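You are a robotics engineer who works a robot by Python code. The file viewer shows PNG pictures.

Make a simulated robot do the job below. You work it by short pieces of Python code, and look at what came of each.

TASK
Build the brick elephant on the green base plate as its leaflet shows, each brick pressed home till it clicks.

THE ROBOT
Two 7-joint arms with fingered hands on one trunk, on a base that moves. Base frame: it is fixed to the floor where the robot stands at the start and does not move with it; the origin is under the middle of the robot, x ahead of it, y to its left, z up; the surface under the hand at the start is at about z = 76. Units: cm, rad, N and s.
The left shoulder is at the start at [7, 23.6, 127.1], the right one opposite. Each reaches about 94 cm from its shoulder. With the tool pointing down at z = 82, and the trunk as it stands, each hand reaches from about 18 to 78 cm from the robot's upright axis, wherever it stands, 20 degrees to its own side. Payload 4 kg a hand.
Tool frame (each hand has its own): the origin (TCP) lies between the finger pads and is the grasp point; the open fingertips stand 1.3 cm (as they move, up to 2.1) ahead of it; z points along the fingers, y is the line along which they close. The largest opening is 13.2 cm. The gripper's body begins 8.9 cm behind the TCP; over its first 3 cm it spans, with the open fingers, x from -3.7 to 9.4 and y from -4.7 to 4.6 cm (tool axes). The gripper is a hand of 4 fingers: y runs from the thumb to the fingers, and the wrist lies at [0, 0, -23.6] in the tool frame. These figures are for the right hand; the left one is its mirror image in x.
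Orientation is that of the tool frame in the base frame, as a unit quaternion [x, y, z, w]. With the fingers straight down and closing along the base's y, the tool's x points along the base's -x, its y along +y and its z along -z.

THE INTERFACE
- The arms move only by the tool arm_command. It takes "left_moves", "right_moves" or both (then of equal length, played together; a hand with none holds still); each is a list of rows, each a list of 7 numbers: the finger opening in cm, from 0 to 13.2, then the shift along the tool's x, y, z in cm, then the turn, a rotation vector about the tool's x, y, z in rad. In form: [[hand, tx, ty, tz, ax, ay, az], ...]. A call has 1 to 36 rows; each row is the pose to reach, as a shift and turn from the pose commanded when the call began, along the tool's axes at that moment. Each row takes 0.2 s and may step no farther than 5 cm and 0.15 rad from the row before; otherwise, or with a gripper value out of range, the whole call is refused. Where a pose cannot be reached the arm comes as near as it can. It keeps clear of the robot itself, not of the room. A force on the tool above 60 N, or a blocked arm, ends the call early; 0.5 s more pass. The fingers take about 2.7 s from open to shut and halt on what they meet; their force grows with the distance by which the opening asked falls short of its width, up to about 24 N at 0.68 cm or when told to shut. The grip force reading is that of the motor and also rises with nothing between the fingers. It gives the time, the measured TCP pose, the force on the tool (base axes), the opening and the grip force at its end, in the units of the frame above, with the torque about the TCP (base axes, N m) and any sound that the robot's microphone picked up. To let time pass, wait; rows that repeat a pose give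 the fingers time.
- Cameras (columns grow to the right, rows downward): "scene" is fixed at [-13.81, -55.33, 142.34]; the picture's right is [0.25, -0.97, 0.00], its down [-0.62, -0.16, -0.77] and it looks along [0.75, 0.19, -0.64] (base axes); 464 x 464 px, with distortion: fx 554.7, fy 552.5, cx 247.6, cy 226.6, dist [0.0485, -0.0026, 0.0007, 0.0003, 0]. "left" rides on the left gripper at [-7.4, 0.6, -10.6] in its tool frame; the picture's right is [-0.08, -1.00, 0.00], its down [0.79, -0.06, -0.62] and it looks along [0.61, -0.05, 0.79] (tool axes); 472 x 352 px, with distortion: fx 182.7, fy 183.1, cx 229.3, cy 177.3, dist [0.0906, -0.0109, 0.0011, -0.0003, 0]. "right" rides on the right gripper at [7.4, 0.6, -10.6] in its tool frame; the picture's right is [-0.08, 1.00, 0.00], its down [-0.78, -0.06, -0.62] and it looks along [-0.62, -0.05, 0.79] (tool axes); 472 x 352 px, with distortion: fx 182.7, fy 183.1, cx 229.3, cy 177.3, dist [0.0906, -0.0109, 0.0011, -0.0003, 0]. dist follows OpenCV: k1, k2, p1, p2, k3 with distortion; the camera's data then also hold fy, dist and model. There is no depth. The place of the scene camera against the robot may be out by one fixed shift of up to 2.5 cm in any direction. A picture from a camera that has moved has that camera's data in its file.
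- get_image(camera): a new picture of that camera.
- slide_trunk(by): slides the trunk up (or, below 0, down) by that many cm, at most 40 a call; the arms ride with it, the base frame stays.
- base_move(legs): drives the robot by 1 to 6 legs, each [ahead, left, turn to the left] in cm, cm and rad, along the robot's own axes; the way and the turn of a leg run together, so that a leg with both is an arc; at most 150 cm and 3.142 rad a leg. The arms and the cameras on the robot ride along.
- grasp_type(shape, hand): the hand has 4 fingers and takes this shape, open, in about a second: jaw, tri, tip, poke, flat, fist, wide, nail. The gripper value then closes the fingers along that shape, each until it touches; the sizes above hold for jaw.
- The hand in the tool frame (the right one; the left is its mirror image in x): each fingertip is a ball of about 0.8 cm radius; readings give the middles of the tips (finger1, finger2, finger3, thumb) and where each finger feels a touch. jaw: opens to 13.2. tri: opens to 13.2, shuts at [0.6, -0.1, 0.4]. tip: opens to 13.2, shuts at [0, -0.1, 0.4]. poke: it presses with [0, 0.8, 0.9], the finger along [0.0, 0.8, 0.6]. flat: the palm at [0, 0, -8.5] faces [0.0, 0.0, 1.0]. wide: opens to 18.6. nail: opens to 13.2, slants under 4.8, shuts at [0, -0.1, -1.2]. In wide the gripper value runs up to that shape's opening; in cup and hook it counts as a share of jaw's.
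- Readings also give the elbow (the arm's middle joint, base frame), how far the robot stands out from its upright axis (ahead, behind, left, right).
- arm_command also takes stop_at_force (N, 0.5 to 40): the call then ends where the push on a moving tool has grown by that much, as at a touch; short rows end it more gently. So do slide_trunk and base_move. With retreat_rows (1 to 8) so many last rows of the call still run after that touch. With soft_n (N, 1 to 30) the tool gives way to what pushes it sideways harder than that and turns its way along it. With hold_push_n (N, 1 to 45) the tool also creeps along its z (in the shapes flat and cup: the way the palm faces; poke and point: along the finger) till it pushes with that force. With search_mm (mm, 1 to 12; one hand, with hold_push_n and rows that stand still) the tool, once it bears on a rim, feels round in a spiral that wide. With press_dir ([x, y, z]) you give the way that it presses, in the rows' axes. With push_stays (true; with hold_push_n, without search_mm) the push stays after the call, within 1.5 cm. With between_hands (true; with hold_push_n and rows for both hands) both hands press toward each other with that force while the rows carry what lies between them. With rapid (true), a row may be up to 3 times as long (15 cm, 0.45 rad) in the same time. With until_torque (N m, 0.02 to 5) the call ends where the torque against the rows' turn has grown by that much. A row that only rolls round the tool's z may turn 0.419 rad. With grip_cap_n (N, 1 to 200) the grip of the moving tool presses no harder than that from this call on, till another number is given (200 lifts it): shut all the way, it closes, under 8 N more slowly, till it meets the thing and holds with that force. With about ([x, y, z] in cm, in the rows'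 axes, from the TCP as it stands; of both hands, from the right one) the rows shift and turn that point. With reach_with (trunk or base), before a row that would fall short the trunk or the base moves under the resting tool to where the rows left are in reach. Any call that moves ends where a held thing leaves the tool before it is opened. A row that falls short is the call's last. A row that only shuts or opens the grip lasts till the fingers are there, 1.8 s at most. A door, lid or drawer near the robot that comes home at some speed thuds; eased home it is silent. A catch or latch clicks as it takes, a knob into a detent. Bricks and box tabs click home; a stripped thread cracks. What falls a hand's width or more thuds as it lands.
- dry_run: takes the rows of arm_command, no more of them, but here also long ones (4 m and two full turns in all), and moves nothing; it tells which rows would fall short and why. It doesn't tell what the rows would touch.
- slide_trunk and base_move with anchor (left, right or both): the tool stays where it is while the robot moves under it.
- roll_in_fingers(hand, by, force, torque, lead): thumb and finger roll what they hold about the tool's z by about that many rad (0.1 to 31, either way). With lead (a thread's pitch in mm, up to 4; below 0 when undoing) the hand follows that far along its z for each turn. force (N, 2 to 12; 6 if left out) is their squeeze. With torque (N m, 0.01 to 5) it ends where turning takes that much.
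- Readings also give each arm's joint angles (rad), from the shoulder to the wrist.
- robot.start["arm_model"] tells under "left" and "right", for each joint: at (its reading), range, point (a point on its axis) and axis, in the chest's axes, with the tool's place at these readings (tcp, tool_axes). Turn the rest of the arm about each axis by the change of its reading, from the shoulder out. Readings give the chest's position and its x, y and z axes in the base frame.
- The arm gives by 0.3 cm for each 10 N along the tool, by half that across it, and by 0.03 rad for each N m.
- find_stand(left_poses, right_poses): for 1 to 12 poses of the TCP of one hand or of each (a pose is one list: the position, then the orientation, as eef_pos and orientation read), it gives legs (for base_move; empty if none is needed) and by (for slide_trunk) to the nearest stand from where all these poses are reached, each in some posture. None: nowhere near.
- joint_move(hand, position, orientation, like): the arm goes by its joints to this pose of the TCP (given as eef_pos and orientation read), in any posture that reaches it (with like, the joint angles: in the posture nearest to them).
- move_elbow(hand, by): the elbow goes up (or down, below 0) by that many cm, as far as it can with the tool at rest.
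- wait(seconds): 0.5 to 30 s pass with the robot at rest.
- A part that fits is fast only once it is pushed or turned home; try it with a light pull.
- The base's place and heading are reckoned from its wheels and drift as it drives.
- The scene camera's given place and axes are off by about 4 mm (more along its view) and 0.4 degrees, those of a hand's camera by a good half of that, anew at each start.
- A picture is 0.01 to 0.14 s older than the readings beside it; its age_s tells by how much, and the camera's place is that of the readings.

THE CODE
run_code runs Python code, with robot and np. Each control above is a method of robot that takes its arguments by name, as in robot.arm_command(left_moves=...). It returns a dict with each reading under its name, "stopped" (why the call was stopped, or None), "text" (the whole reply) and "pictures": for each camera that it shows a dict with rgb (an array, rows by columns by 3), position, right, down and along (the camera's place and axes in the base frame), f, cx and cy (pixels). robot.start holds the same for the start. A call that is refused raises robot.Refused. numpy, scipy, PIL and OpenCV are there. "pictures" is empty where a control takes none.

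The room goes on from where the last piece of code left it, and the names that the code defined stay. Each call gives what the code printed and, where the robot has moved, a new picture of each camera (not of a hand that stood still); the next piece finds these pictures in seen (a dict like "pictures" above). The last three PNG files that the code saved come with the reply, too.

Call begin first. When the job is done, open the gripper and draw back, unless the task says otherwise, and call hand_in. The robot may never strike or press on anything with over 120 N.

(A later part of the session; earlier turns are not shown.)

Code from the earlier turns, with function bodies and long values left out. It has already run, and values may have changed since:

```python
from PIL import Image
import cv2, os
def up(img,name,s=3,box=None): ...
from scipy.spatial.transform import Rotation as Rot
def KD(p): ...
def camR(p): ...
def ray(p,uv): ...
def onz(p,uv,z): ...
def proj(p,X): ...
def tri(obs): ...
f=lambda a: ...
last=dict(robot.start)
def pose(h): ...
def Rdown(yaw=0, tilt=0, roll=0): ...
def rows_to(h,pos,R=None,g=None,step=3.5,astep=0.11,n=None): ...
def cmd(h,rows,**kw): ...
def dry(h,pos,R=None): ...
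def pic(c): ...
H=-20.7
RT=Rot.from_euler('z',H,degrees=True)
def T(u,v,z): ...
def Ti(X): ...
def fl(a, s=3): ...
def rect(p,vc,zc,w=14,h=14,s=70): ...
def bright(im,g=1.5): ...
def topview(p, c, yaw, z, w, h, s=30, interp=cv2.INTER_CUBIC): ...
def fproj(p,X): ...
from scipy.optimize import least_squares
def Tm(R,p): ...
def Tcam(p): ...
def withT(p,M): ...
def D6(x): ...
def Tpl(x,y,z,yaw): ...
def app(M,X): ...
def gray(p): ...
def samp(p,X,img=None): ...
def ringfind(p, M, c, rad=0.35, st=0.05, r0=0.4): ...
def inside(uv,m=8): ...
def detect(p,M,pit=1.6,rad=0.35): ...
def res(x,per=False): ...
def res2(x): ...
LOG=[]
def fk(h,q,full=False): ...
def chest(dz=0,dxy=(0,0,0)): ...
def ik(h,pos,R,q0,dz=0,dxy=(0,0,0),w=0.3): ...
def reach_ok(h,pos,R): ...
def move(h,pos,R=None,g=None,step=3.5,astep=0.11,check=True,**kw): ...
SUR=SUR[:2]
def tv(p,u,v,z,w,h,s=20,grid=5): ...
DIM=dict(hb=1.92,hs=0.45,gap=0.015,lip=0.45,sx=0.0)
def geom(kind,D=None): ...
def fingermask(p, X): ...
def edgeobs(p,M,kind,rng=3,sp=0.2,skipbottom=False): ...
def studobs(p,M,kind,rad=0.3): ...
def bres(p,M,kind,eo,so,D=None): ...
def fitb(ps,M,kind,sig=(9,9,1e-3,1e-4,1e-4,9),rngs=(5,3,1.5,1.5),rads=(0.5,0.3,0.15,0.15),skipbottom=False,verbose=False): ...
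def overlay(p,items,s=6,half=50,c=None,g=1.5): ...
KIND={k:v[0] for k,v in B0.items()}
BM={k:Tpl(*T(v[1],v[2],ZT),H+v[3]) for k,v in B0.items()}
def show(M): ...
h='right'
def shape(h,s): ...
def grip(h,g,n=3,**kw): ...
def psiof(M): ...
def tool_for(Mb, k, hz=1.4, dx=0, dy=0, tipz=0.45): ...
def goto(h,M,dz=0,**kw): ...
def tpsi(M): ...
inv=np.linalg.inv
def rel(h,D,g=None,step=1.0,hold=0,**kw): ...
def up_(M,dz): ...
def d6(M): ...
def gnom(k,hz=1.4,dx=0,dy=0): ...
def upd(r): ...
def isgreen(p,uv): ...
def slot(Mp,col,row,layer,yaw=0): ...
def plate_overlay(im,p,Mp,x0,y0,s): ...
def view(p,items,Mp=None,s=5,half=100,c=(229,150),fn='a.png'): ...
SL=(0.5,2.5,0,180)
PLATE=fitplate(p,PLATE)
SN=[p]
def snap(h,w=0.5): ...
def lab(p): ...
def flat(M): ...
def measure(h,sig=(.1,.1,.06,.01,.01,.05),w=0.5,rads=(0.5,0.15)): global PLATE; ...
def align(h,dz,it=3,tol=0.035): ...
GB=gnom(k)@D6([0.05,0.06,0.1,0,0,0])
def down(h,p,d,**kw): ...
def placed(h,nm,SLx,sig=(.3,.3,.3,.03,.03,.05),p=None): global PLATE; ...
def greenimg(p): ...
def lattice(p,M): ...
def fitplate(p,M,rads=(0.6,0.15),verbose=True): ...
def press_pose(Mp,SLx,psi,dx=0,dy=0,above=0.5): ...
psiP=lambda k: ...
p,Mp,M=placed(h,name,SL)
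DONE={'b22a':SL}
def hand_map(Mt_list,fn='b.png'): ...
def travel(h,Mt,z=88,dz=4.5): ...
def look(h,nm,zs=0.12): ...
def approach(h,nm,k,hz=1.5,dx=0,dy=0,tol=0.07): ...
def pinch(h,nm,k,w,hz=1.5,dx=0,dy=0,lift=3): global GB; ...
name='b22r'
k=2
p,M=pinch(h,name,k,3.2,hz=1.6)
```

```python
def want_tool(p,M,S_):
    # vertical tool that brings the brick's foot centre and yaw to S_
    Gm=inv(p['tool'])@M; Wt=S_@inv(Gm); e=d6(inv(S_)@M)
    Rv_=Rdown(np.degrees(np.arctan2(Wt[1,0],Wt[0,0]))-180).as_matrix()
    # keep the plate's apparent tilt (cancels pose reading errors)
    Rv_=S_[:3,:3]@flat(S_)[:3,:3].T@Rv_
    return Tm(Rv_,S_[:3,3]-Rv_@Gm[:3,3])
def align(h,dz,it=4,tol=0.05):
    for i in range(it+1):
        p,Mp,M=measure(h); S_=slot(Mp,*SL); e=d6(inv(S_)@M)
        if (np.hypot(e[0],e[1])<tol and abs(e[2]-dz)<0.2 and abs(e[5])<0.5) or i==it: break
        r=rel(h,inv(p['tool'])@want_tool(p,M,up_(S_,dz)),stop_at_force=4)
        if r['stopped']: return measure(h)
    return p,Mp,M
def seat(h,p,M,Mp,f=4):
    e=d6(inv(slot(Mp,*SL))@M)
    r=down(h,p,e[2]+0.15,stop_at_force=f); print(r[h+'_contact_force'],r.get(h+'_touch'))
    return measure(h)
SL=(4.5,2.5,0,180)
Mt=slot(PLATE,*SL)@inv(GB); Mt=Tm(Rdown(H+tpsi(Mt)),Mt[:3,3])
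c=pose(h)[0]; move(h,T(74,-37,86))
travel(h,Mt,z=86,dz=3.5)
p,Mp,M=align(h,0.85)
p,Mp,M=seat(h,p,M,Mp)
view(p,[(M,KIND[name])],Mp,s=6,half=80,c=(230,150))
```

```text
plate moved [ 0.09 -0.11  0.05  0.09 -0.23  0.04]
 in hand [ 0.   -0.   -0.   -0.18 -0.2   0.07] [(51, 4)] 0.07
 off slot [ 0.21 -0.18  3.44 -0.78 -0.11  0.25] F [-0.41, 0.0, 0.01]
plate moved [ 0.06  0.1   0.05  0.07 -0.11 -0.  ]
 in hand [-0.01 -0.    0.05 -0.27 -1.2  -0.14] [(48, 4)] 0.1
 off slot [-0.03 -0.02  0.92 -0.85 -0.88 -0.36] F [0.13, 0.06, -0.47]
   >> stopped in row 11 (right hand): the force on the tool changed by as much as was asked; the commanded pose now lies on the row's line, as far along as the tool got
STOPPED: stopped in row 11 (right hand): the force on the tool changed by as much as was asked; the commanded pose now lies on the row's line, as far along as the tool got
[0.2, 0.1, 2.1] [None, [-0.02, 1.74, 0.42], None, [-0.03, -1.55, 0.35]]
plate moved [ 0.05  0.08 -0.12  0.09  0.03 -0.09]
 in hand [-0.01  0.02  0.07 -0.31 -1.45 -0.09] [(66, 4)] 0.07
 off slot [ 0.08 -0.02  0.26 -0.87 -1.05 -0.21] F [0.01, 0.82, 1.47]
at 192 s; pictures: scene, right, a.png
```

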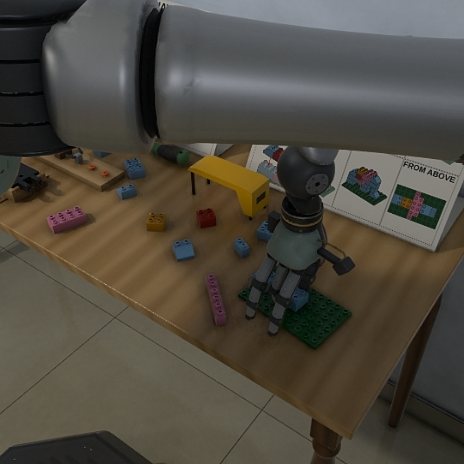

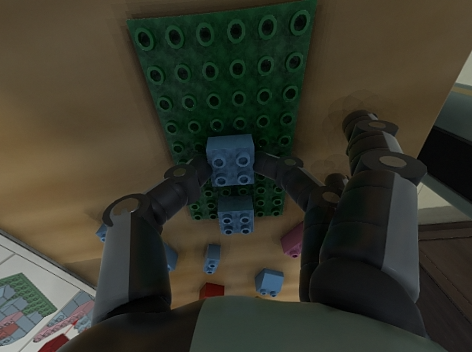

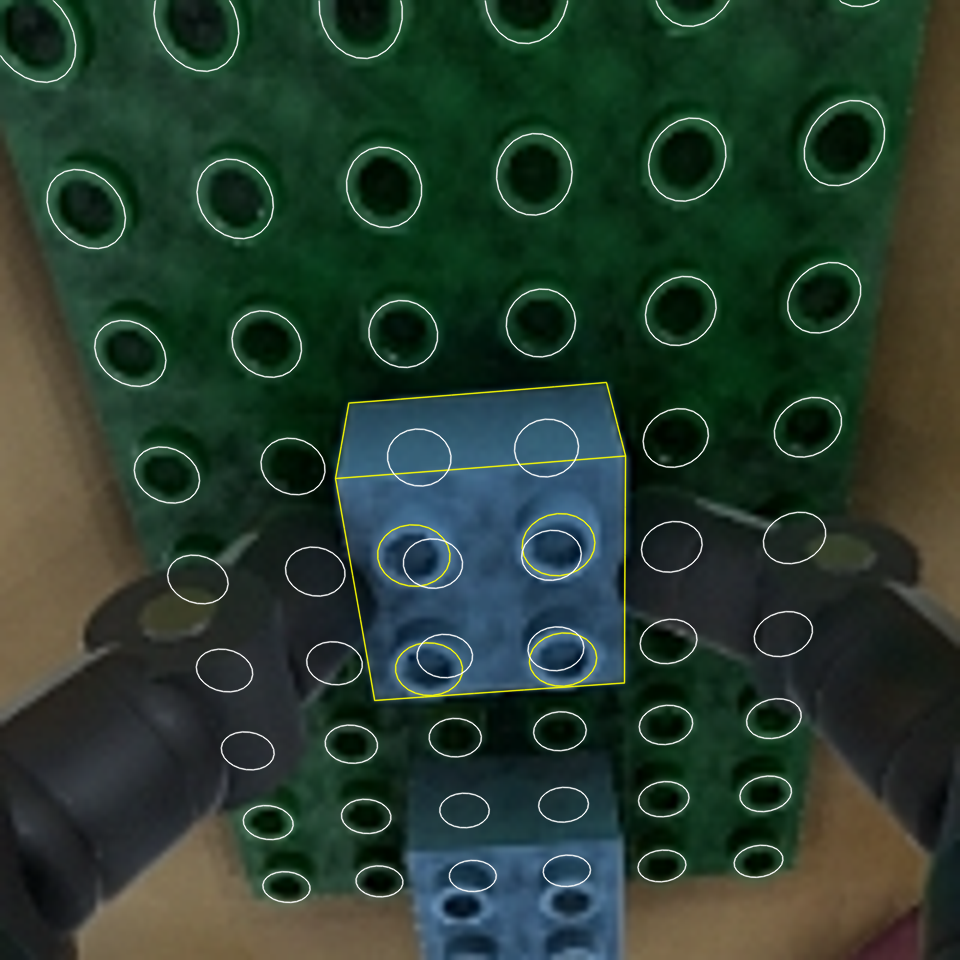

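```python
def push(h,fmax=28,st=0.25,nmax=9,extra=0.1):
    tot=0;clicked=False
    for i in range(nmax):
        r=rel(h,D6([0,0,st,0,0,0]),step=0.1,hold=2); tot+=st; F=r.get(h+'_mean force',r[h+'_contact_force'])
        print('  ',F,r[h+'_eef_pos'],r[h+'_moment'],r[h+'_fingertips'][1::2],r[h+'_finger_gap'])
        if 'click' in r['text']: clicked=True;break
        if F[2]>fmax or r['stopped']:break
    return clicked,tot,F[2]
def unload(h,fz):
    for i in range(4):
        if fz<1.5:break
        r=rel(h,D6([0,0,-0.033*fz,0,0,0]),step=0.2,hold=2); fz=r[h+'_mean force'][2]
    print('unloaded',last[h+'_mean force'])
ck,tot,fz=push(h,26); print(ck)
p,Mp,M=measure(h,sig=(.2,.2,.2,.03,.03,.05))
view(p,[(M,KIND[name])],Mp,s=6,half=80,c=(230,150))
```

```text
[-0.75, -0.38, 6.87] [47.79, -49.8, 78.59] [0.01, -0.01, 0.01] [[0.0, 2.11, 0.37], [0.04, -2.1, 0.24]] 2.78
   [-1.06, -0.49, 9.24] [47.82, -49.82, 78.58] [-0.02, 0.05, 0.02] [[0.0, 2.11, 0.37], [0.04, -2.1, 0.24]] 2.82
   [-1.14, -0.59, 11.08] [47.81, -49.8, 78.43] [-0.02, 0.04, -0.01] [[0.0, 2.11, 0.37], [0.04, -2.1, 0.24]] 2.82
   [-3.07, -1.41, 17.47] [47.84, -49.81, 78.39] [-0.03, -0.07, 0.0] [[0.09, 2.25, 0.32], [0.07, -2.14, 0.21]] 2.83
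   [-2.75, -1.6, 22.36] [47.83, -49.9, 78.38] [-0.03, -0.1, 0.02] [[0.09, 2.25, 0.32], [-0.05, -2.06, 0.19]] 2.87
   [-2.91, -3.19, 27.59] [47.84, -49.9, 78.35] [-0.08, -0.12, 0.05] [[0.09, 2.25, 0.32], [-0.05, -2.06, 0.19]] 2.92
False
plate moved [-0.1  -0.06  0.07 -0.02 -0.03  0.03]
 in hand [-0.03  0.12  0.22  0.15 -1.6   0.22] [(47, 4)] 0.07
 off slot [ 0.08 -0.02 -0.03 -1.13 -1.23  0.15] F [-3.6, -3.36, 27.52]
at 199 s; pictures: scene, right, a.png
```

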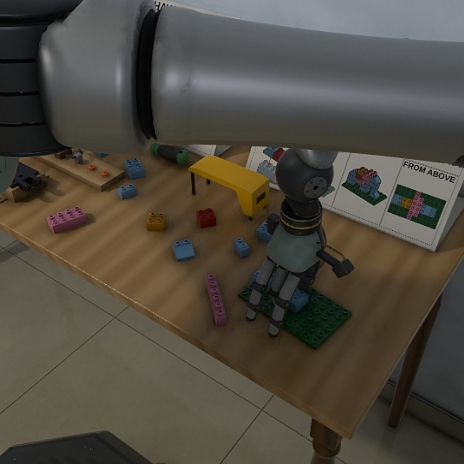

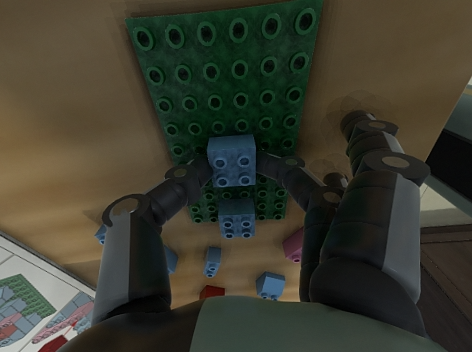

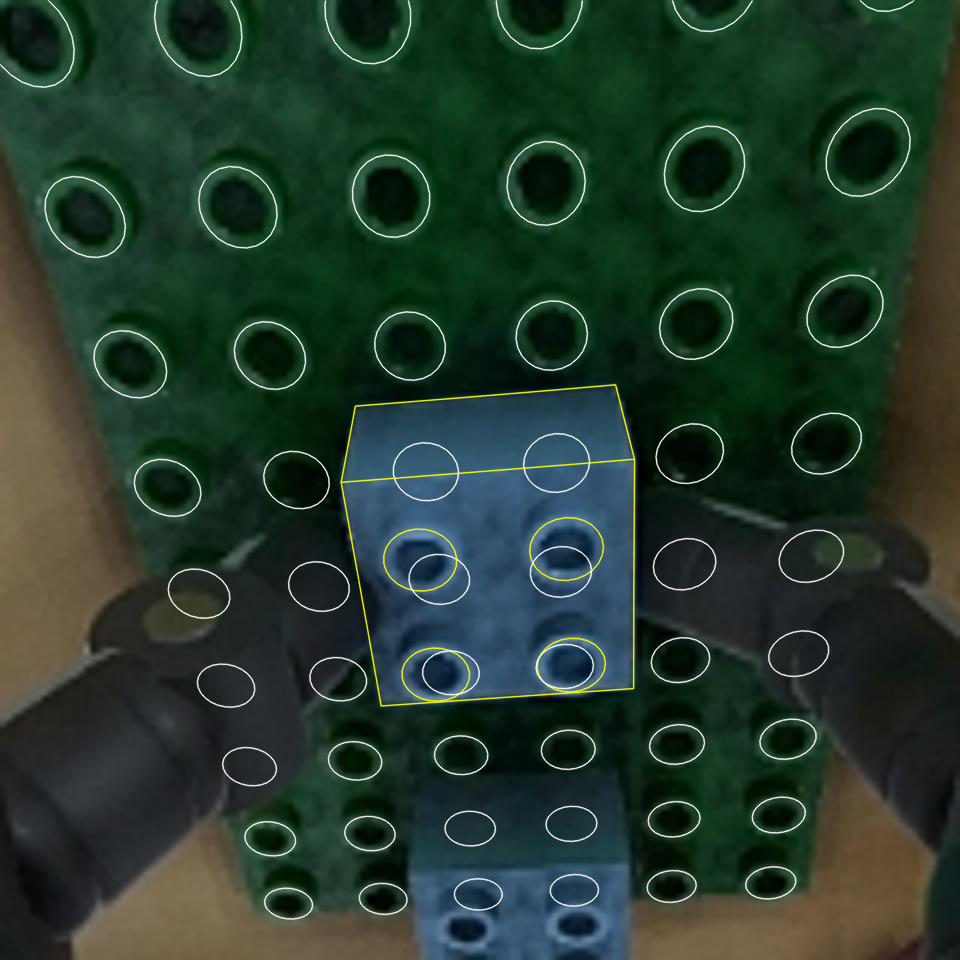

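```python
unload(h,27.5)
r=grip(h,4.4,4)
r=rel(h,D6([0,0,-3.2,0,0,0]))
p,Mp,M=placed(h,name,SL)
def toppress(h,SLx,psi,dx=0,dy=0,fmax=30,st=0.25,nmax=9):
    p=snap(h); Mp=fitplate(p,PLATE)
    rel(h,inv(p['tool'])@press_pose(Mp,SLx,psi,dx,dy,above=0.9),stop_at_force=3)
    p=snap(h); Mp=fitplate(p,PLATE); print(' press err',d6(inv(p['tool'])@press_pose(Mp,SLx,psi,dx,dy,above=0.9)))
    r=rel(h,inv(p['tool'])@press_pose(Mp,SLx,psi,dx,dy,above=-0.4),step=0.15,stop_at_force=4); print(r[h+'_contact_force'],r[h+'_eef_pos'])
    ck,tot,fz=push(h,fmax,st,nmax)
    return ck or 'click' in r['text'],fz
r=grip(h,0,4)
ck,fz=toppress(h,SL,psiP(0)); print(ck)
r=rel(h,D6([0,0,-3.5,0,0,0])); grip(h,6,3)
p,Mp,M=placed(h,name,SL)
view(p,[(M,KIND[name])],Mp,s=8,half=60,c=(235,125))
```

```text
unloaded [0.52, 0.14, 1.14]
plate moved [-0.03 -0.06  0.02  0.11 -0.04  0.05]
b22r off slot [ 0.07 -0.02 -0.03 -1.15 -1.18  0.01] [(59, 4)] 0.07
plate moved [-0.   -0.01 -0.    0.12 -0.28  0.03]
plate moved [ 0.09 -0.09 -0.1   0.05 -0.17  0.04]
 press err [-0.03  0.04  0.09 -0.04 -0.09  0.04]
   >> stopped in row 6 (right hand): the force on the tool changed by as much as was asked; the commanded pose now lies on the row's line, as far along as the tool got
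STOPPED: stopped in row 6 (right hand): the force on the tool changed by as much as was asked; the commanded pose now lies on the row's line, as far along as the tool got
[0.1, 0.1, 0.3] [47.85, -49.95, 80.38]
   >> heard: click
   [-0.26, 0.07, 5.4] [47.9, -49.78, 80.35] [-0.03, -0.09, -0.03] [[0.07, 0.47, 0.5], [-0.01, -0.6, 0.26]] 0.02
True
plate moved [-0.02  0.15 -0.13  0.19 -0.07 -0.02]
b22r off slot [ 0.04  0.    0.    0.07 -0.97  0.05] [(63, 4)] 0.06
at 217 s; pictures: scene, right, a.png
```

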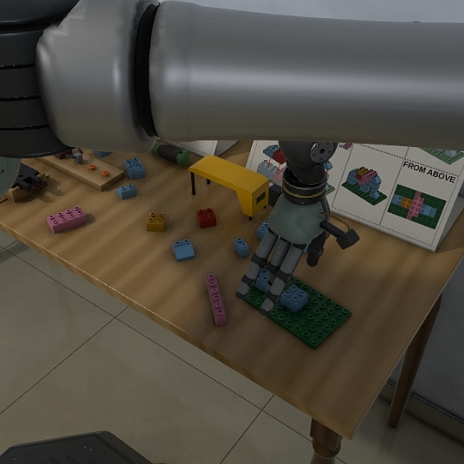

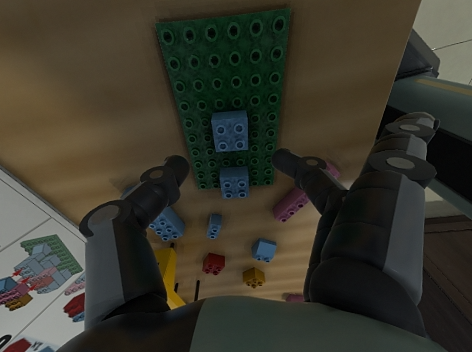

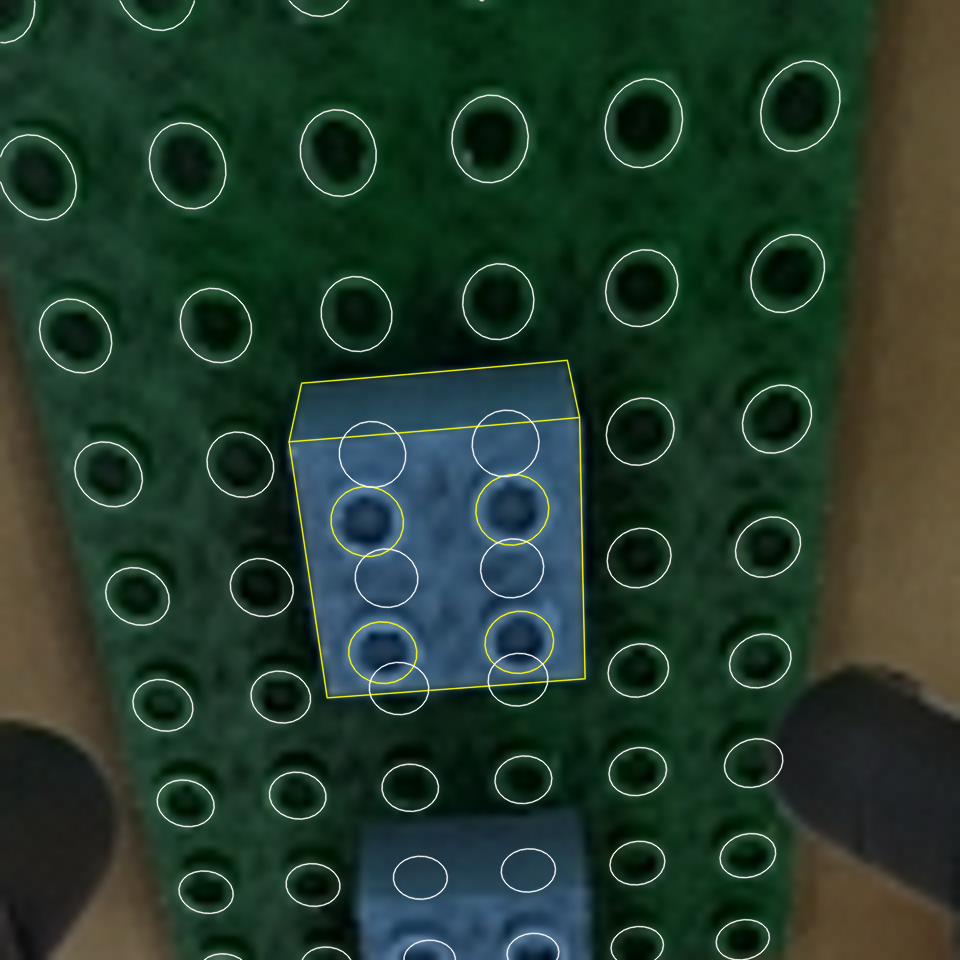

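```python
DONE['b22r']=SL
DIM.update(lip=0.6,sx=-0.04)
name='slA';k=0
grip(h,5.4,2)
travel(h,tool_for(BM[name],k,1.55,dx=-0.25),z=86)
p,M=approach(h,name,k,hz=1.55,dx=-0.25)
view(p,[(M,KIND[name])],s=6,half=80,c=(230,150))
```

```text
slA [  61.81   -7.24   75.58 -125.1     0.      0.  ] [(69, 2)] 0.1
slA [  61.7    -7.13   75.72 -124.78    0.      0.  ] [(68, 2)] 0.14
  err [ 0.07 -0.04 -0.06  0.08 -0.27 -0.21] [-0.03, -0.22, -0.34]
at 225 s; pictures: scene, right, a.png
```

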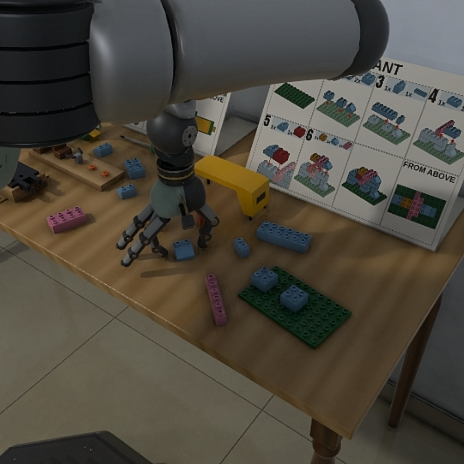

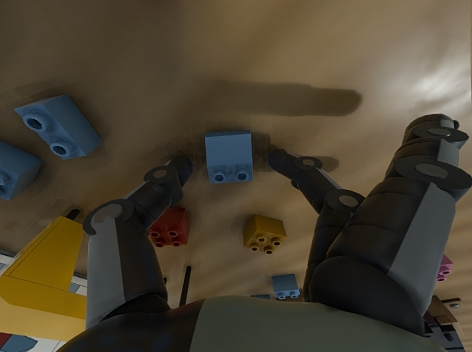

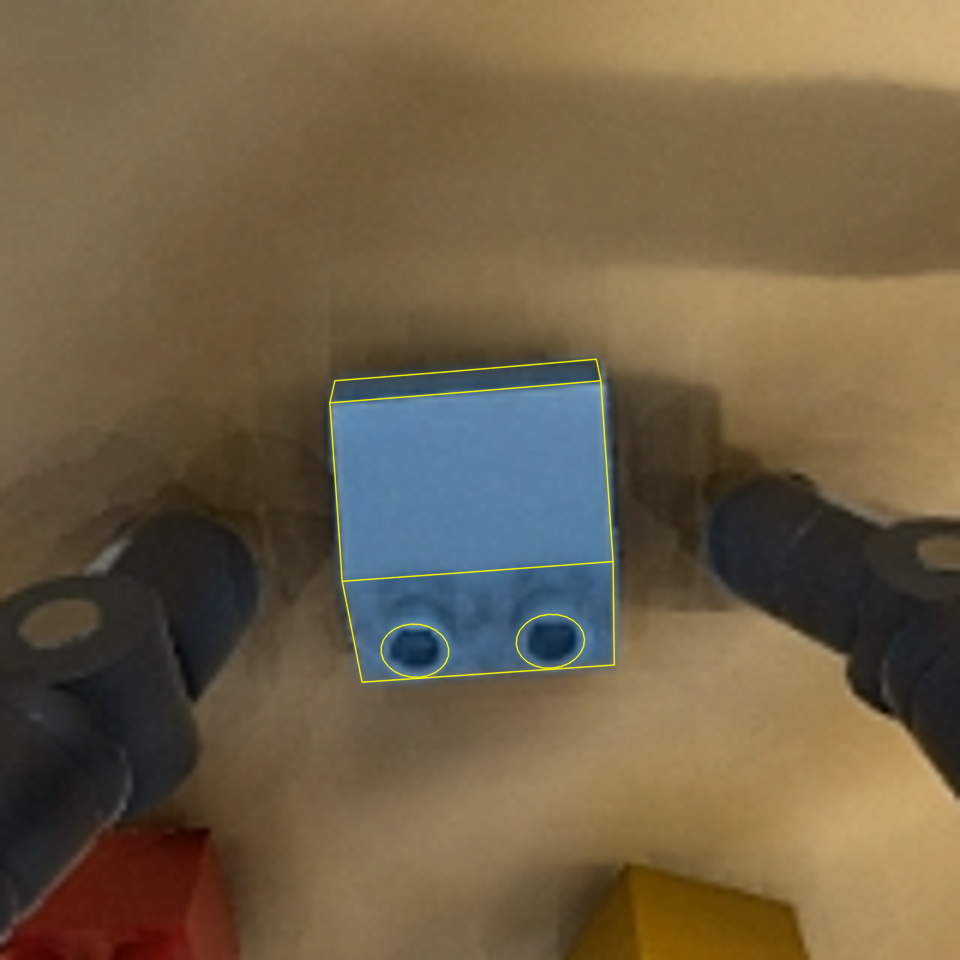

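```python
up(bright(p['rgb'],1.8),'a.png',13,(195,120,265,192))
for q in (SN[-1],SN[-2],SUR[2],SUR[3]):
    M0=BM[name].copy();M0[2,3]=75.9
    Mb,inf=fitb([q],M0,KIND[name],sig=(9,9,.001,1e-4,1e-4,9))
    def fn(y):
        D=dict(DIM,hb=1.92,hs=y[3],gap=y[4],lip=y[5],sx=y[6]); return np.r_[bres(q,Mb@D6([y[0],y[1],0,0,0,y[2]]),KIND[name],*inf['ob'][0],D),(y[3]-.45)*10]
    t=least_squares(fn,[0,0,0,.45,.015,.6,0],loss='cauchy',f_scale=0.2); print(show(Mb),np.round(t.x,3).tolist(),np.median(np.abs(t.fun)))
    so=inf['ob'][0][1]; X=onz(q,[a[1] for a in so],75.9+2.37); print('stud spacing',np.linalg.norm(X[0]-X[1]))
```

```text
[  61.63   -7.19   75.9  -125.11    0.      0.  ] [0.03, 0.007, 0.001, 0.408, 0.033, 0.667, -0.007] 0.057364660201682065
stud spacing 1.600037626408875
[  61.71   -7.31   75.9  -125.01    0.      0.  ] [0.021, 0.034, -0.002, 0.439, 0.049, 0.586, 0.022] 0.0607408722276283
stud spacing 1.5999958174648636
[  61.78   -7.24   75.9  -125.09    0.      0.  ] [0.014, -0.008, 0.001, 0.443, 0.031, 0.642, -0.05] 0.07734518597210799
stud spacing 1.6375467416921283
[  61.68   -7.33   75.9  -124.76    0.      0.  ] [0.001, -0.001, -0.009, 0.418, 0.028, 0.665, -0.079] 0.07350590332704648
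stud spacing 1.612551897579833
at 225 s; pictures: a.png
```

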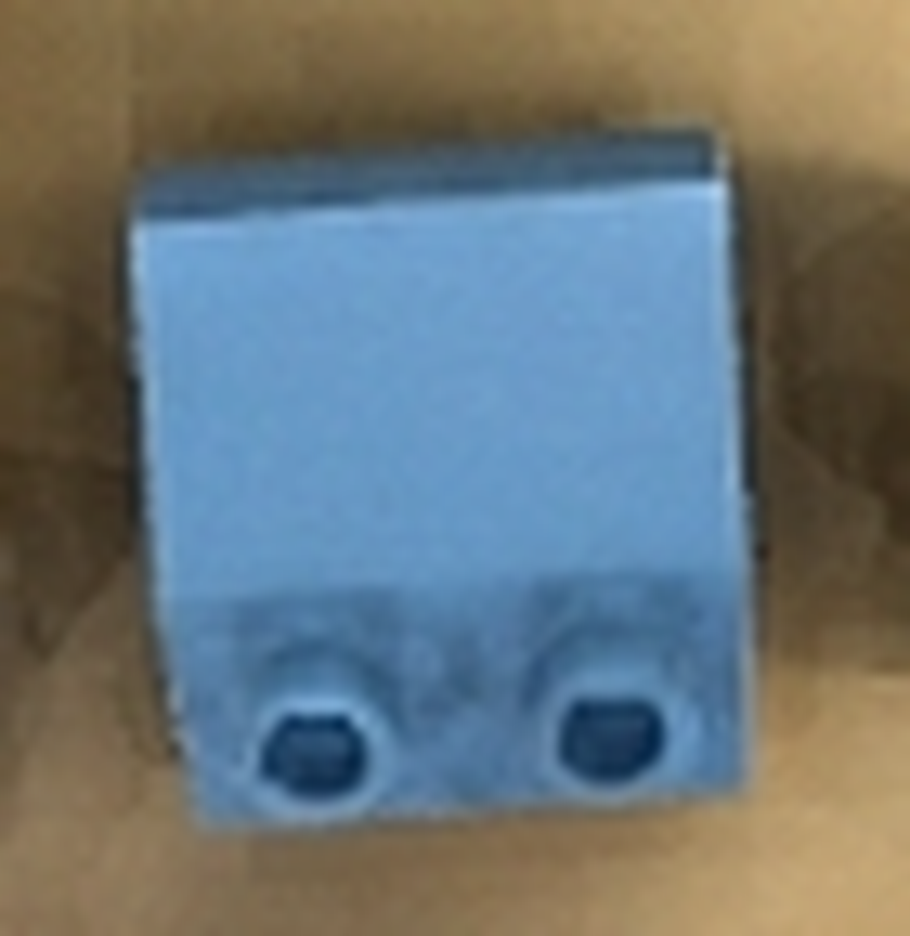

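```python
DIM.update(lip=0.64,sx=-0.02)
_geom=geom
def geom(kind,D=None):
    if D is None and kind[2]: D=dict(DIM,gap=0.035)
    return _geom(kind,D)
def look(h,nm,zs=0.03):
    p=snap(h); M0=BM[nm].copy(); M0[2,3]=75.9
    M,inf=fitb([p],M0,KIND[nm],sig=(9,9,zs,1e-4,1e-4,9)); BM[nm]=M; print(nm,show(M),inf['n'],round(inf['med'],2)); return p,M
def pinch(h,nm,p,M,w,lift=3,**kw):
    global GB
    G0=inv(p['tool'])@M
    grip(h,w+0.6,2); r=grip(h,max(w-1.3,0),4,**kw)
    print('grip',r[h+'_finger_gap'],r[h+'_gripper_force'],r.get(h+'_touch'),r[h+'_fingertips'],r[h+'_mean force'])
    rel(h,D6([0,0,-lift,0,0,0]))
    p=snap(h)
    M,inf=fitb([p],p['tool']@G0,KIND[nm],sig=(.3,.3,.04,.02,.02,.1),verbose=True); GB=inv(p['tool'])@M
    print('in hand vs before',d6(inv(G0)@GB)); print('tips in brick frame',app(inv(GB),p['tips']).round(2).tolist())
    return p,M
p,M=approach(h,name,k,hz=1.5,dx=-0.25)
p,M=pinch(h,name,p,M,3.2)
view(p,[(M,KIND[name])],s=6,half=80,c=(230,150))
```

```text
slA [  61.62   -7.21   75.89 -125.01    0.      0.  ] [(70, 2)] 0.08
slA [  61.78   -7.21   75.91 -124.87    0.      0.  ] [(67, 2)] 0.09
  err [-0.05 -0.    0.04 -0.04  0.14 -0.14] [0.31, 0.03, -0.17] 
grip 2.67 24.1 [None, [0.01, 1.72, 0.58], None, [0.05, -1.38, 0.25]] [[2.27, 8.48, 0.03], [-0.01, 2.18, 0.49], [-2.28, 8.37, 0.16], [-0.01, -2.12, 0.29]] [0.15, 0.15, -0.01]
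[(79, 2)] 0.1
in hand vs before [ 0.05 -0.12  0.21  1.13  0.14 -0.07]
tips in brick frame [[2.01, -7.68, 1.54], [-0.27, -2.04, 1.33], [-2.54, -7.84, 1.53], [-0.26, 2.27, 1.44]]
at 232 s; pictures: scene, right, a.png
```

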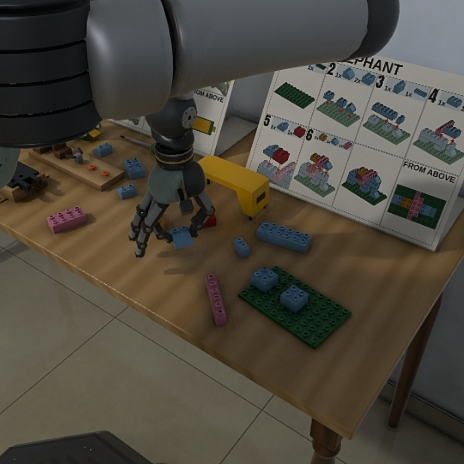

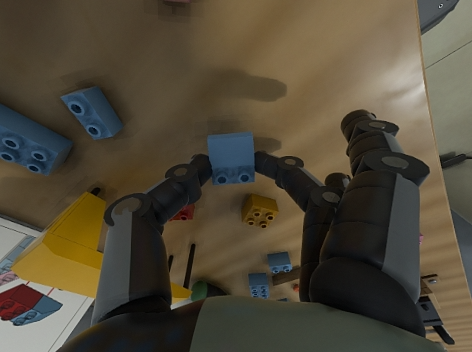

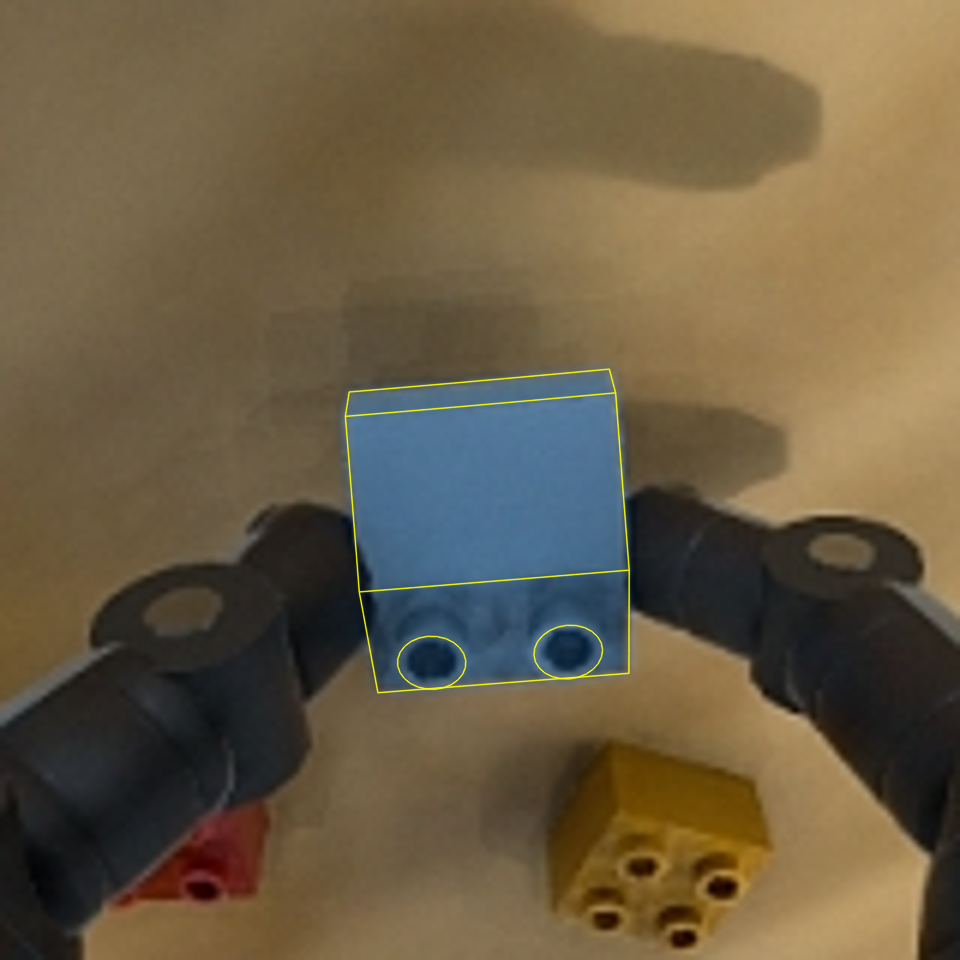

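```python
PITCH=0.0
def want_tool(p,M,S_,kr=1.0):
    Gm=inv(p['tool'])@M; Wt=S_@inv(Gm)
    n=Gm[:3,2]  # brick up in tool axes
    roll=np.degrees(np.arctan2(n[1],-n[2]))*kr; roll=np.clip(roll,-3,3)
    Rv_=(Rdown(np.degrees(np.arctan2(Wt[1,0],Wt[0,0]))-180)*Rot.from_euler('x',-roll,degrees=True)*Rot.from_euler('y',PITCH,degrees=True)).as_matrix()
    Rv_=S_[:3,:3]@flat(S_)[:3,:3].T@Rv_
    return Tm(Rv_,S_[:3,3]-Rv_@Gm[:3,3])
def carry(h,z=86,dz=3.5):
    Mt=slot(PLATE,*SL)@inv(GB); Mt=Tm(Rdown(H+tpsi(Mt)),Mt[:3,3]); print('psi',tpsi(Mt)); travel(h,Mt,z=z,dz=dz)
SL=(7.5,2.5,0,0)
carry(h)
p,Mp,M=align(h,0.85)
p,Mp,M=seat(h,p,M,Mp)
view(p,[(M,KIND[name])],Mp,s=6,half=80,c=(230,150))
```

```text
psi 81.39568808384269
plate moved [ 0.09 -0.11  0.16  0.13  0.02  0.03]
 in hand [ 0.03  0.02  0.08  0.34 -0.14 -0.13] [(78, 2)] 0.1
 off slot [ 0.08  0.22  3.44  1.23 -0.31 -0.1 ] F [0.34, 0.21, -0.38]
plate moved [ 0.04  0.04  0.02  0.21  0.16 -0.11]
 in hand [ 0.03  0.02  0.06  0.19 -0.42 -0.1 ] [(79, 2)] 0.11
 off slot [-0.06 -0.01  0.85  0.03 -0.24  0.42] F [-0.35, 0.31, 0.03]
plate moved [-0.06 -0.08 -0.03  0.13  0.17 -0.04]
 in hand [ 0.03  0.02  0.05  0.21 -0.56 -0.08] [(80, 2)] 0.12
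 off slot [-0.02 -0.02  0.89 -0.36 -0.69 -0.05] F [0.0, 0.29, -0.01]
   >> stopped in row 7 (right hand): the force on the tool changed by as much as was asked; the commanded pose now lies on the row's line, as far along as the tool got
STOPPED: stopped in row 7 (right hand): the force on the tool changed by as much as was asked; the commanded pose now lies on the row's line, as far along as the tool got
[-0.3, -0.2, -0.8] [None, [0.02, 1.66, 0.49], None, [0.05, -1.53, 0.26]]
plate moved [ 0.06  0.09 -0.09 -0.04  0.13  0.06]
 in hand [ 0.02  0.02  0.05  0.17 -0.67 -0.09] [(79, 2)] 0.13
 off slot [-0.05  0.05  0.5  -0.31 -0.82 -0.06] F [-0.2, 0.24, -0.1]
at 242 s; pictures: scene, right, a.png
```

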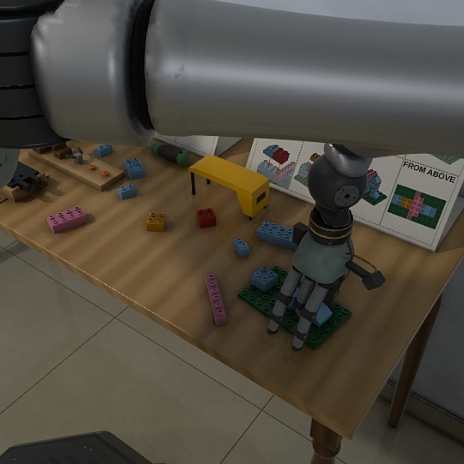

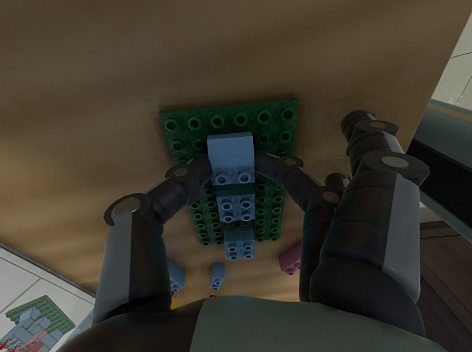

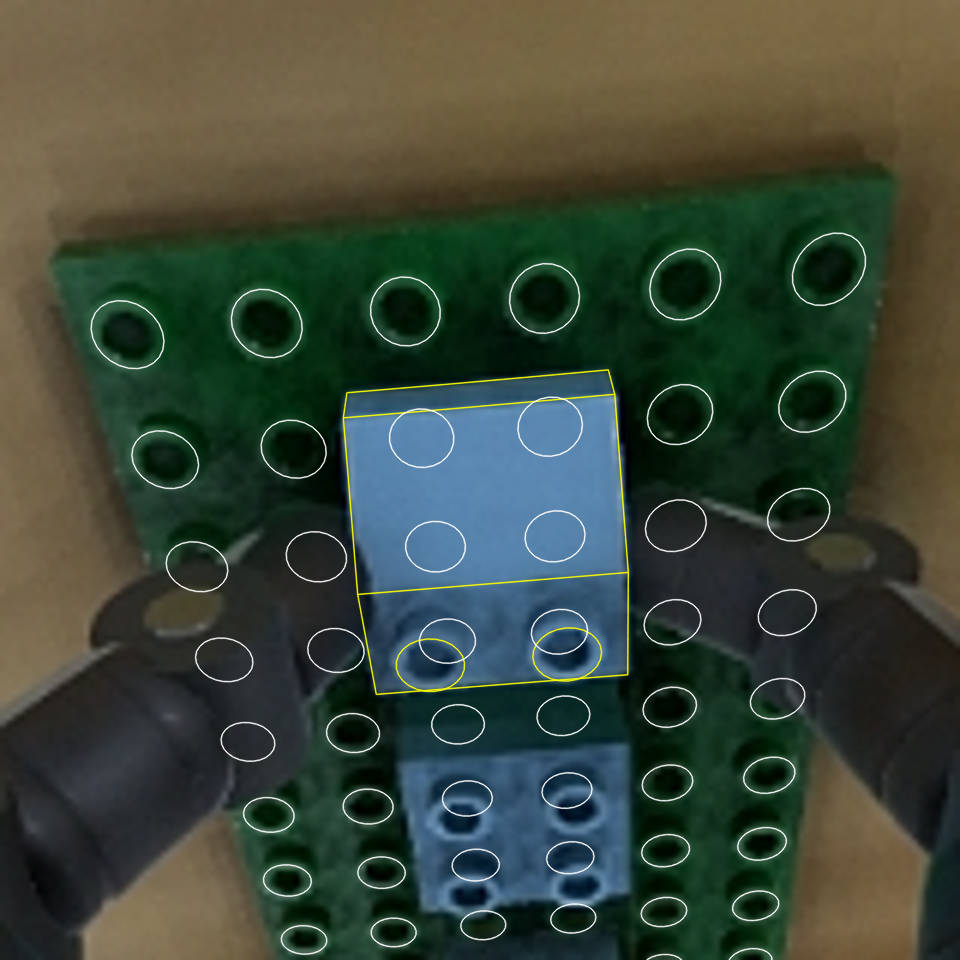

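```python
S_=slot(Mp,*SL)
r=rel(h,inv(p['tool'])@want_tool(p,M,S_@Tpl(0.06,0,0.65,0)),stop_at_force=4)
p,Mp,M=measure(h)
p,Mp,M=seat(h,p,M,Mp)
```

```text
plate moved [-0.15  0.03 -0.    0.07  0.16  0.01]
 in hand [ 0.03  0.02  0.05  0.16 -0.78 -0.08] [(79, 2)] 0.11
 off slot [ 0.04  0.01  0.64 -0.08 -0.62 -0.08] F [0.01, 0.02, -0.08]
   >> stopped in row 5 (right hand): the force on the tool changed by as much as was asked; the commanded pose now lies on the row's line, as far along as the tool got
STOPPED: stopped in row 5 (right hand): the force on the tool changed by as much as was asked; the commanded pose now lies on the row's line, as far along as the tool got
[-0.3, 0.3, 1.9] [None, [-0.02, 1.7, 0.5], None, [0.0, -1.45, 0.32]]
plate moved [ 0.1  -0.04  0.08  0.03  0.12  0.03]
 in hand [ 0.03  0.04  0.06  0.14 -1.05 -0.21] [(77, 2)] 0.1
 off slot [ 0.02  0.01  0.4  -0.07 -0.88 -0.19] F [-0.38, 0.83, 2.0]
at 245 s; pictures: scene
```

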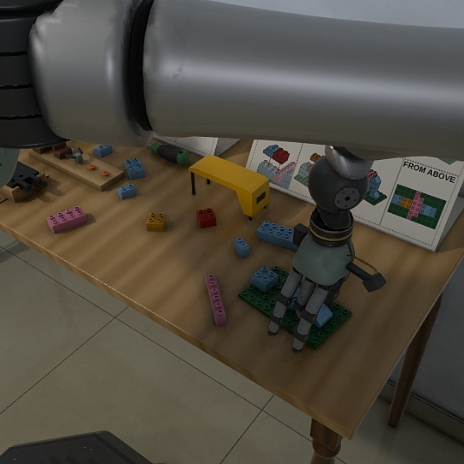

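```python
ck,tot,fz=push(h,15,st=0.2); print(ck)
p,Mp,M=measure(h,sig=(.2,.2,.2,.03,.03,.05)); print(last['right_touch'])
view(p,[(M,KIND[name])],Mp,s=6,half=80,c=(230,150))
```

```text
[-0.49, 0.63, 6.21] [45.66, -53.89, 78.62] [0.01, 0.03, 0.02] [[-0.04, 2.09, 0.41], [-0.01, -2.12, 0.29]] 2.62
   [-0.98, 0.32, 8.36] [45.63, -53.88, 78.71] [0.05, 0.0, 0.03] [[0.01, 2.12, 0.41], [-0.01, -2.12, 0.29]] 2.63
   [-1.43, 0.14, 12.56] [45.63, -53.94, 78.48] [-0.03, -0.02, -0.02] [[0.01, 2.12, 0.41], [-0.01, -2.12, 0.29]] 2.63
   [-2.21, 0.29, 16.53] [45.76, -53.84, 78.38] [-0.03, -0.05, -0.03] [[-0.03, 2.24, 0.41], [0.04, -1.95, 0.16]] 2.79
False
plate moved [ 0.    0.03 -0.08  0.02  0.13 -0.02]
 in hand [ 0.11 -0.06  0.18  0.6  -4.37 -0.31] [(78, 2)] 0.1
 off slot [ 0.03  0.02  0.27  0.76 -4.29 -0.31] F [-1.77, -0.6, 15.22]
[None, [0.01, 1.79, 0.43], None, [-0.1, -1.59, 0.53]]
at 249 s; pictures: scene, a.png
```

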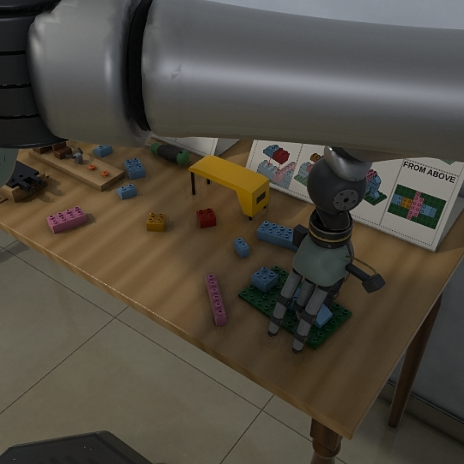

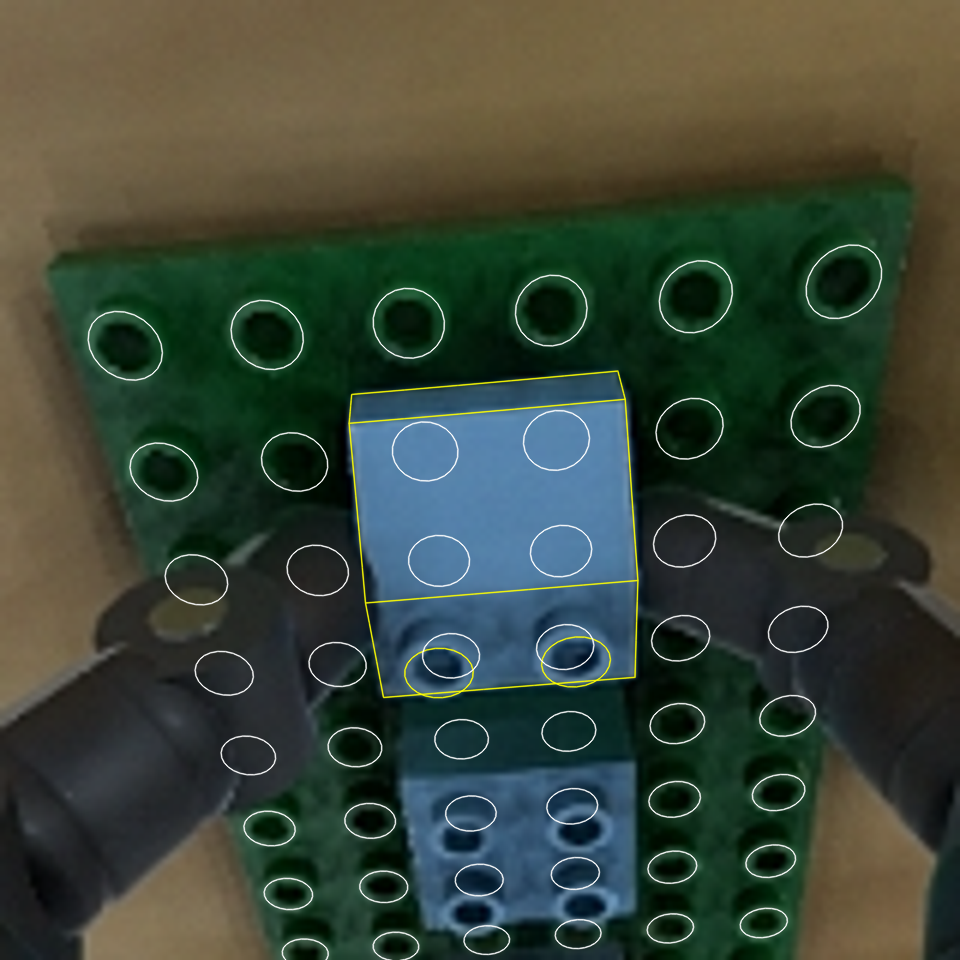

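```python
unload(h,15.2)
r=rel(h,D6([0,0,-0.05,0,0,0]))
r=grip(h,4.4,4)
r=rel(h,D6([0,0,-3.2,0,0,0]))
p,Mp,M=placed(h,name,SL,sig=(.3,.3,.3,.06,.06,.05))
view(p,[(M,KIND[name])],Mp,s=8,half=60,c=(235,125))
```

```text
unloaded [-0.29, -0.36, -0.89]
plate moved [ 0.18 -0.05  0.06  0.13  0.09 -0.2 ]
slA off slot [-0.03 -0.04  0.16 -0.68 -2.85  0.11] [(71, 2)] 0.09
at 256 s; pictures: scene, right, a.png
```

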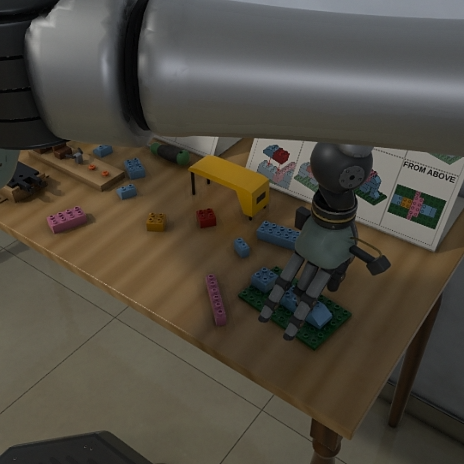

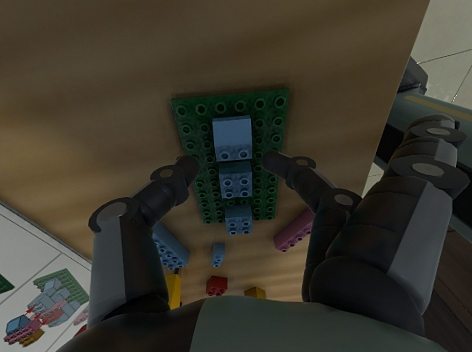

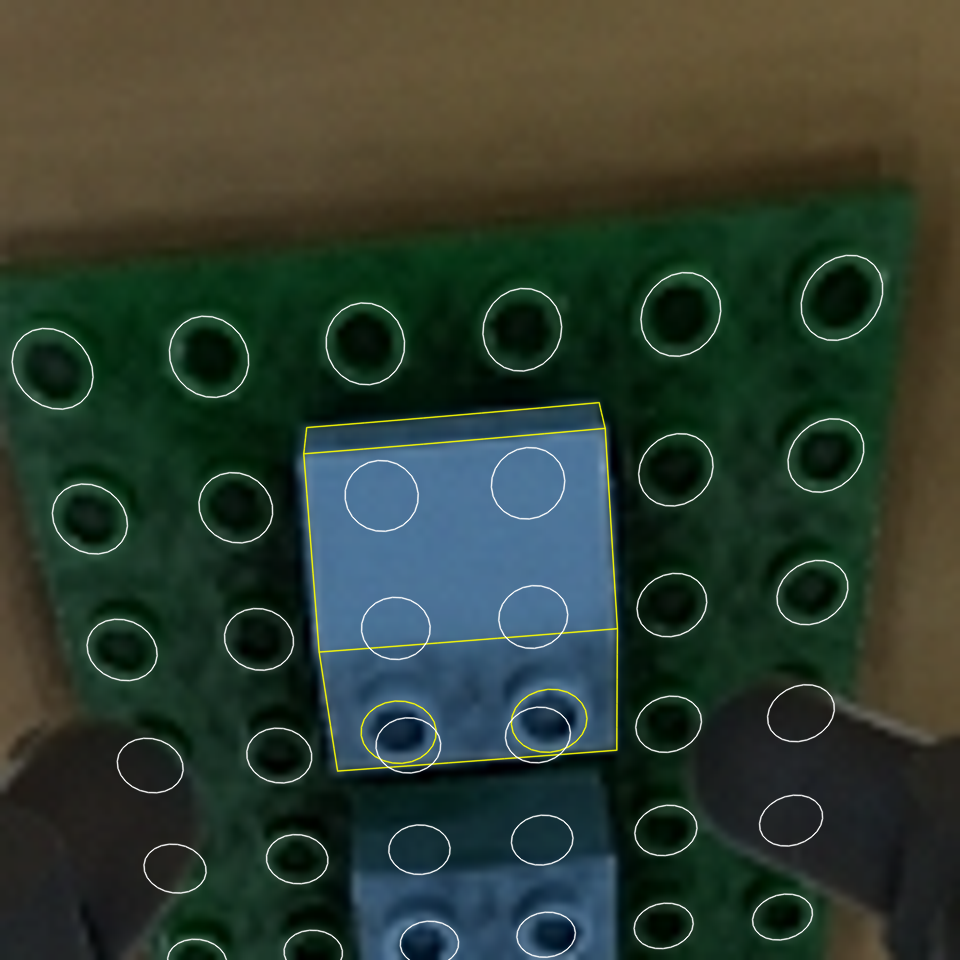

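```python
def toppress(h,SLx,psi,dx=0,dy=0,fmax=30,st=0.25,nmax=9,low=-0.4):
    global PLATE
    p=snap(h); Mp=fitplate(p,PLATE)
    rel(h,inv(p['tool'])@press_pose(Mp,SLx,psi,dx,dy,above=1.0),stop_at_force=3)
    p=snap(h); Mp=fitplate(p,PLATE); PLATE=flat(Mp); print(' press err',d6(inv(p['tool'])@press_pose(Mp,SLx,psi,dx,dy,above=1.0)))
    r=rel(h,inv(p['tool'])@press_pose(Mp,SLx,psi,dx,dy,above=low),step=0.15,stop_at_force=4); print(r[h+'_contact_force'],r[h+'_eef_pos'])
    ck,tot,fz=push(h,fmax,st,nmax)
    return ck or 'click' in r['text'],fz
r=grip(h,0,4)
ck,fz=toppress(h,SL,psiP(0),dx=0.7,low=-1.0,fmax=22); print(ck,last.get('right_touch'))
r=rel(h,D6([0,0,-4,0,0,0])); grip(h,6,3)
p,Mp,M=placed(h,name,SL,sig=(.3,.3,.3,.06,.06,.05))
view(p,[(M,KIND[name])],Mp,s=8,half=60,c=(235,125))
```

```text
plate moved [ 0.   -0.   -0.    0.28  0.14 -0.02]
plate moved [-0.11 -0.11 -0.13  0.05 -0.   -0.07]
 press err [ 0.05  0.05  0.02 -0.17  0.01  0.1 ]
   >> stopped in row 10 (right hand): the force on the tool changed by as much as was asked; the commanded pose now lies on the row's line, as far along as the tool got
STOPPED: stopped in row 10 (right hand): the force on the tool changed by as much as was asked; the commanded pose now lies on the row's line, as far along as the tool got
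[-0.6, 0.1, -0.6] [44.91, -54.69, 79.85]
   [-0.5, -1.52, 3.78] [44.81, -54.64, 79.76] [0.0, -0.05, 0.02] [[0.0, 0.46, 0.43], [0.06, -0.61, 0.2]] 0.0
   [-0.85, -2.74, 9.41] [44.92, -54.75, 79.69] [-0.01, -0.09, -0.04] [[0.0, 0.46, 0.43], [0.06, -0.61, 0.2]] 0.0
   [-2.01, -4.15, 12.75] [44.83, -54.69, 79.51] [-0.01, -0.1, -0.04] [[0.0, 0.46, 0.43], [-0.01, -0.54, 0.19]] 0.0
   >> heard: click
   [-0.61, -0.48, 2.42] [44.97, -54.55, 78.86] [-0.01, 0.03, 0.0] [[0.0, 0.46, 0.43], [0.01, -0.57, 0.25]] 0.0
True [None, [0.09, 1.67, 0.4], None, [0.06, -1.42, 0.36]]
   LATTICE SHIFT -1 0
plate moved [-1.21 -0.1   0.08  0.1   0.13  0.29]
slA off slot [-0.05  0.06  0.    1.24  0.16 -0.37] [(71, 2)] 0.09
at 272 s; pictures: scene, right, a.png
```

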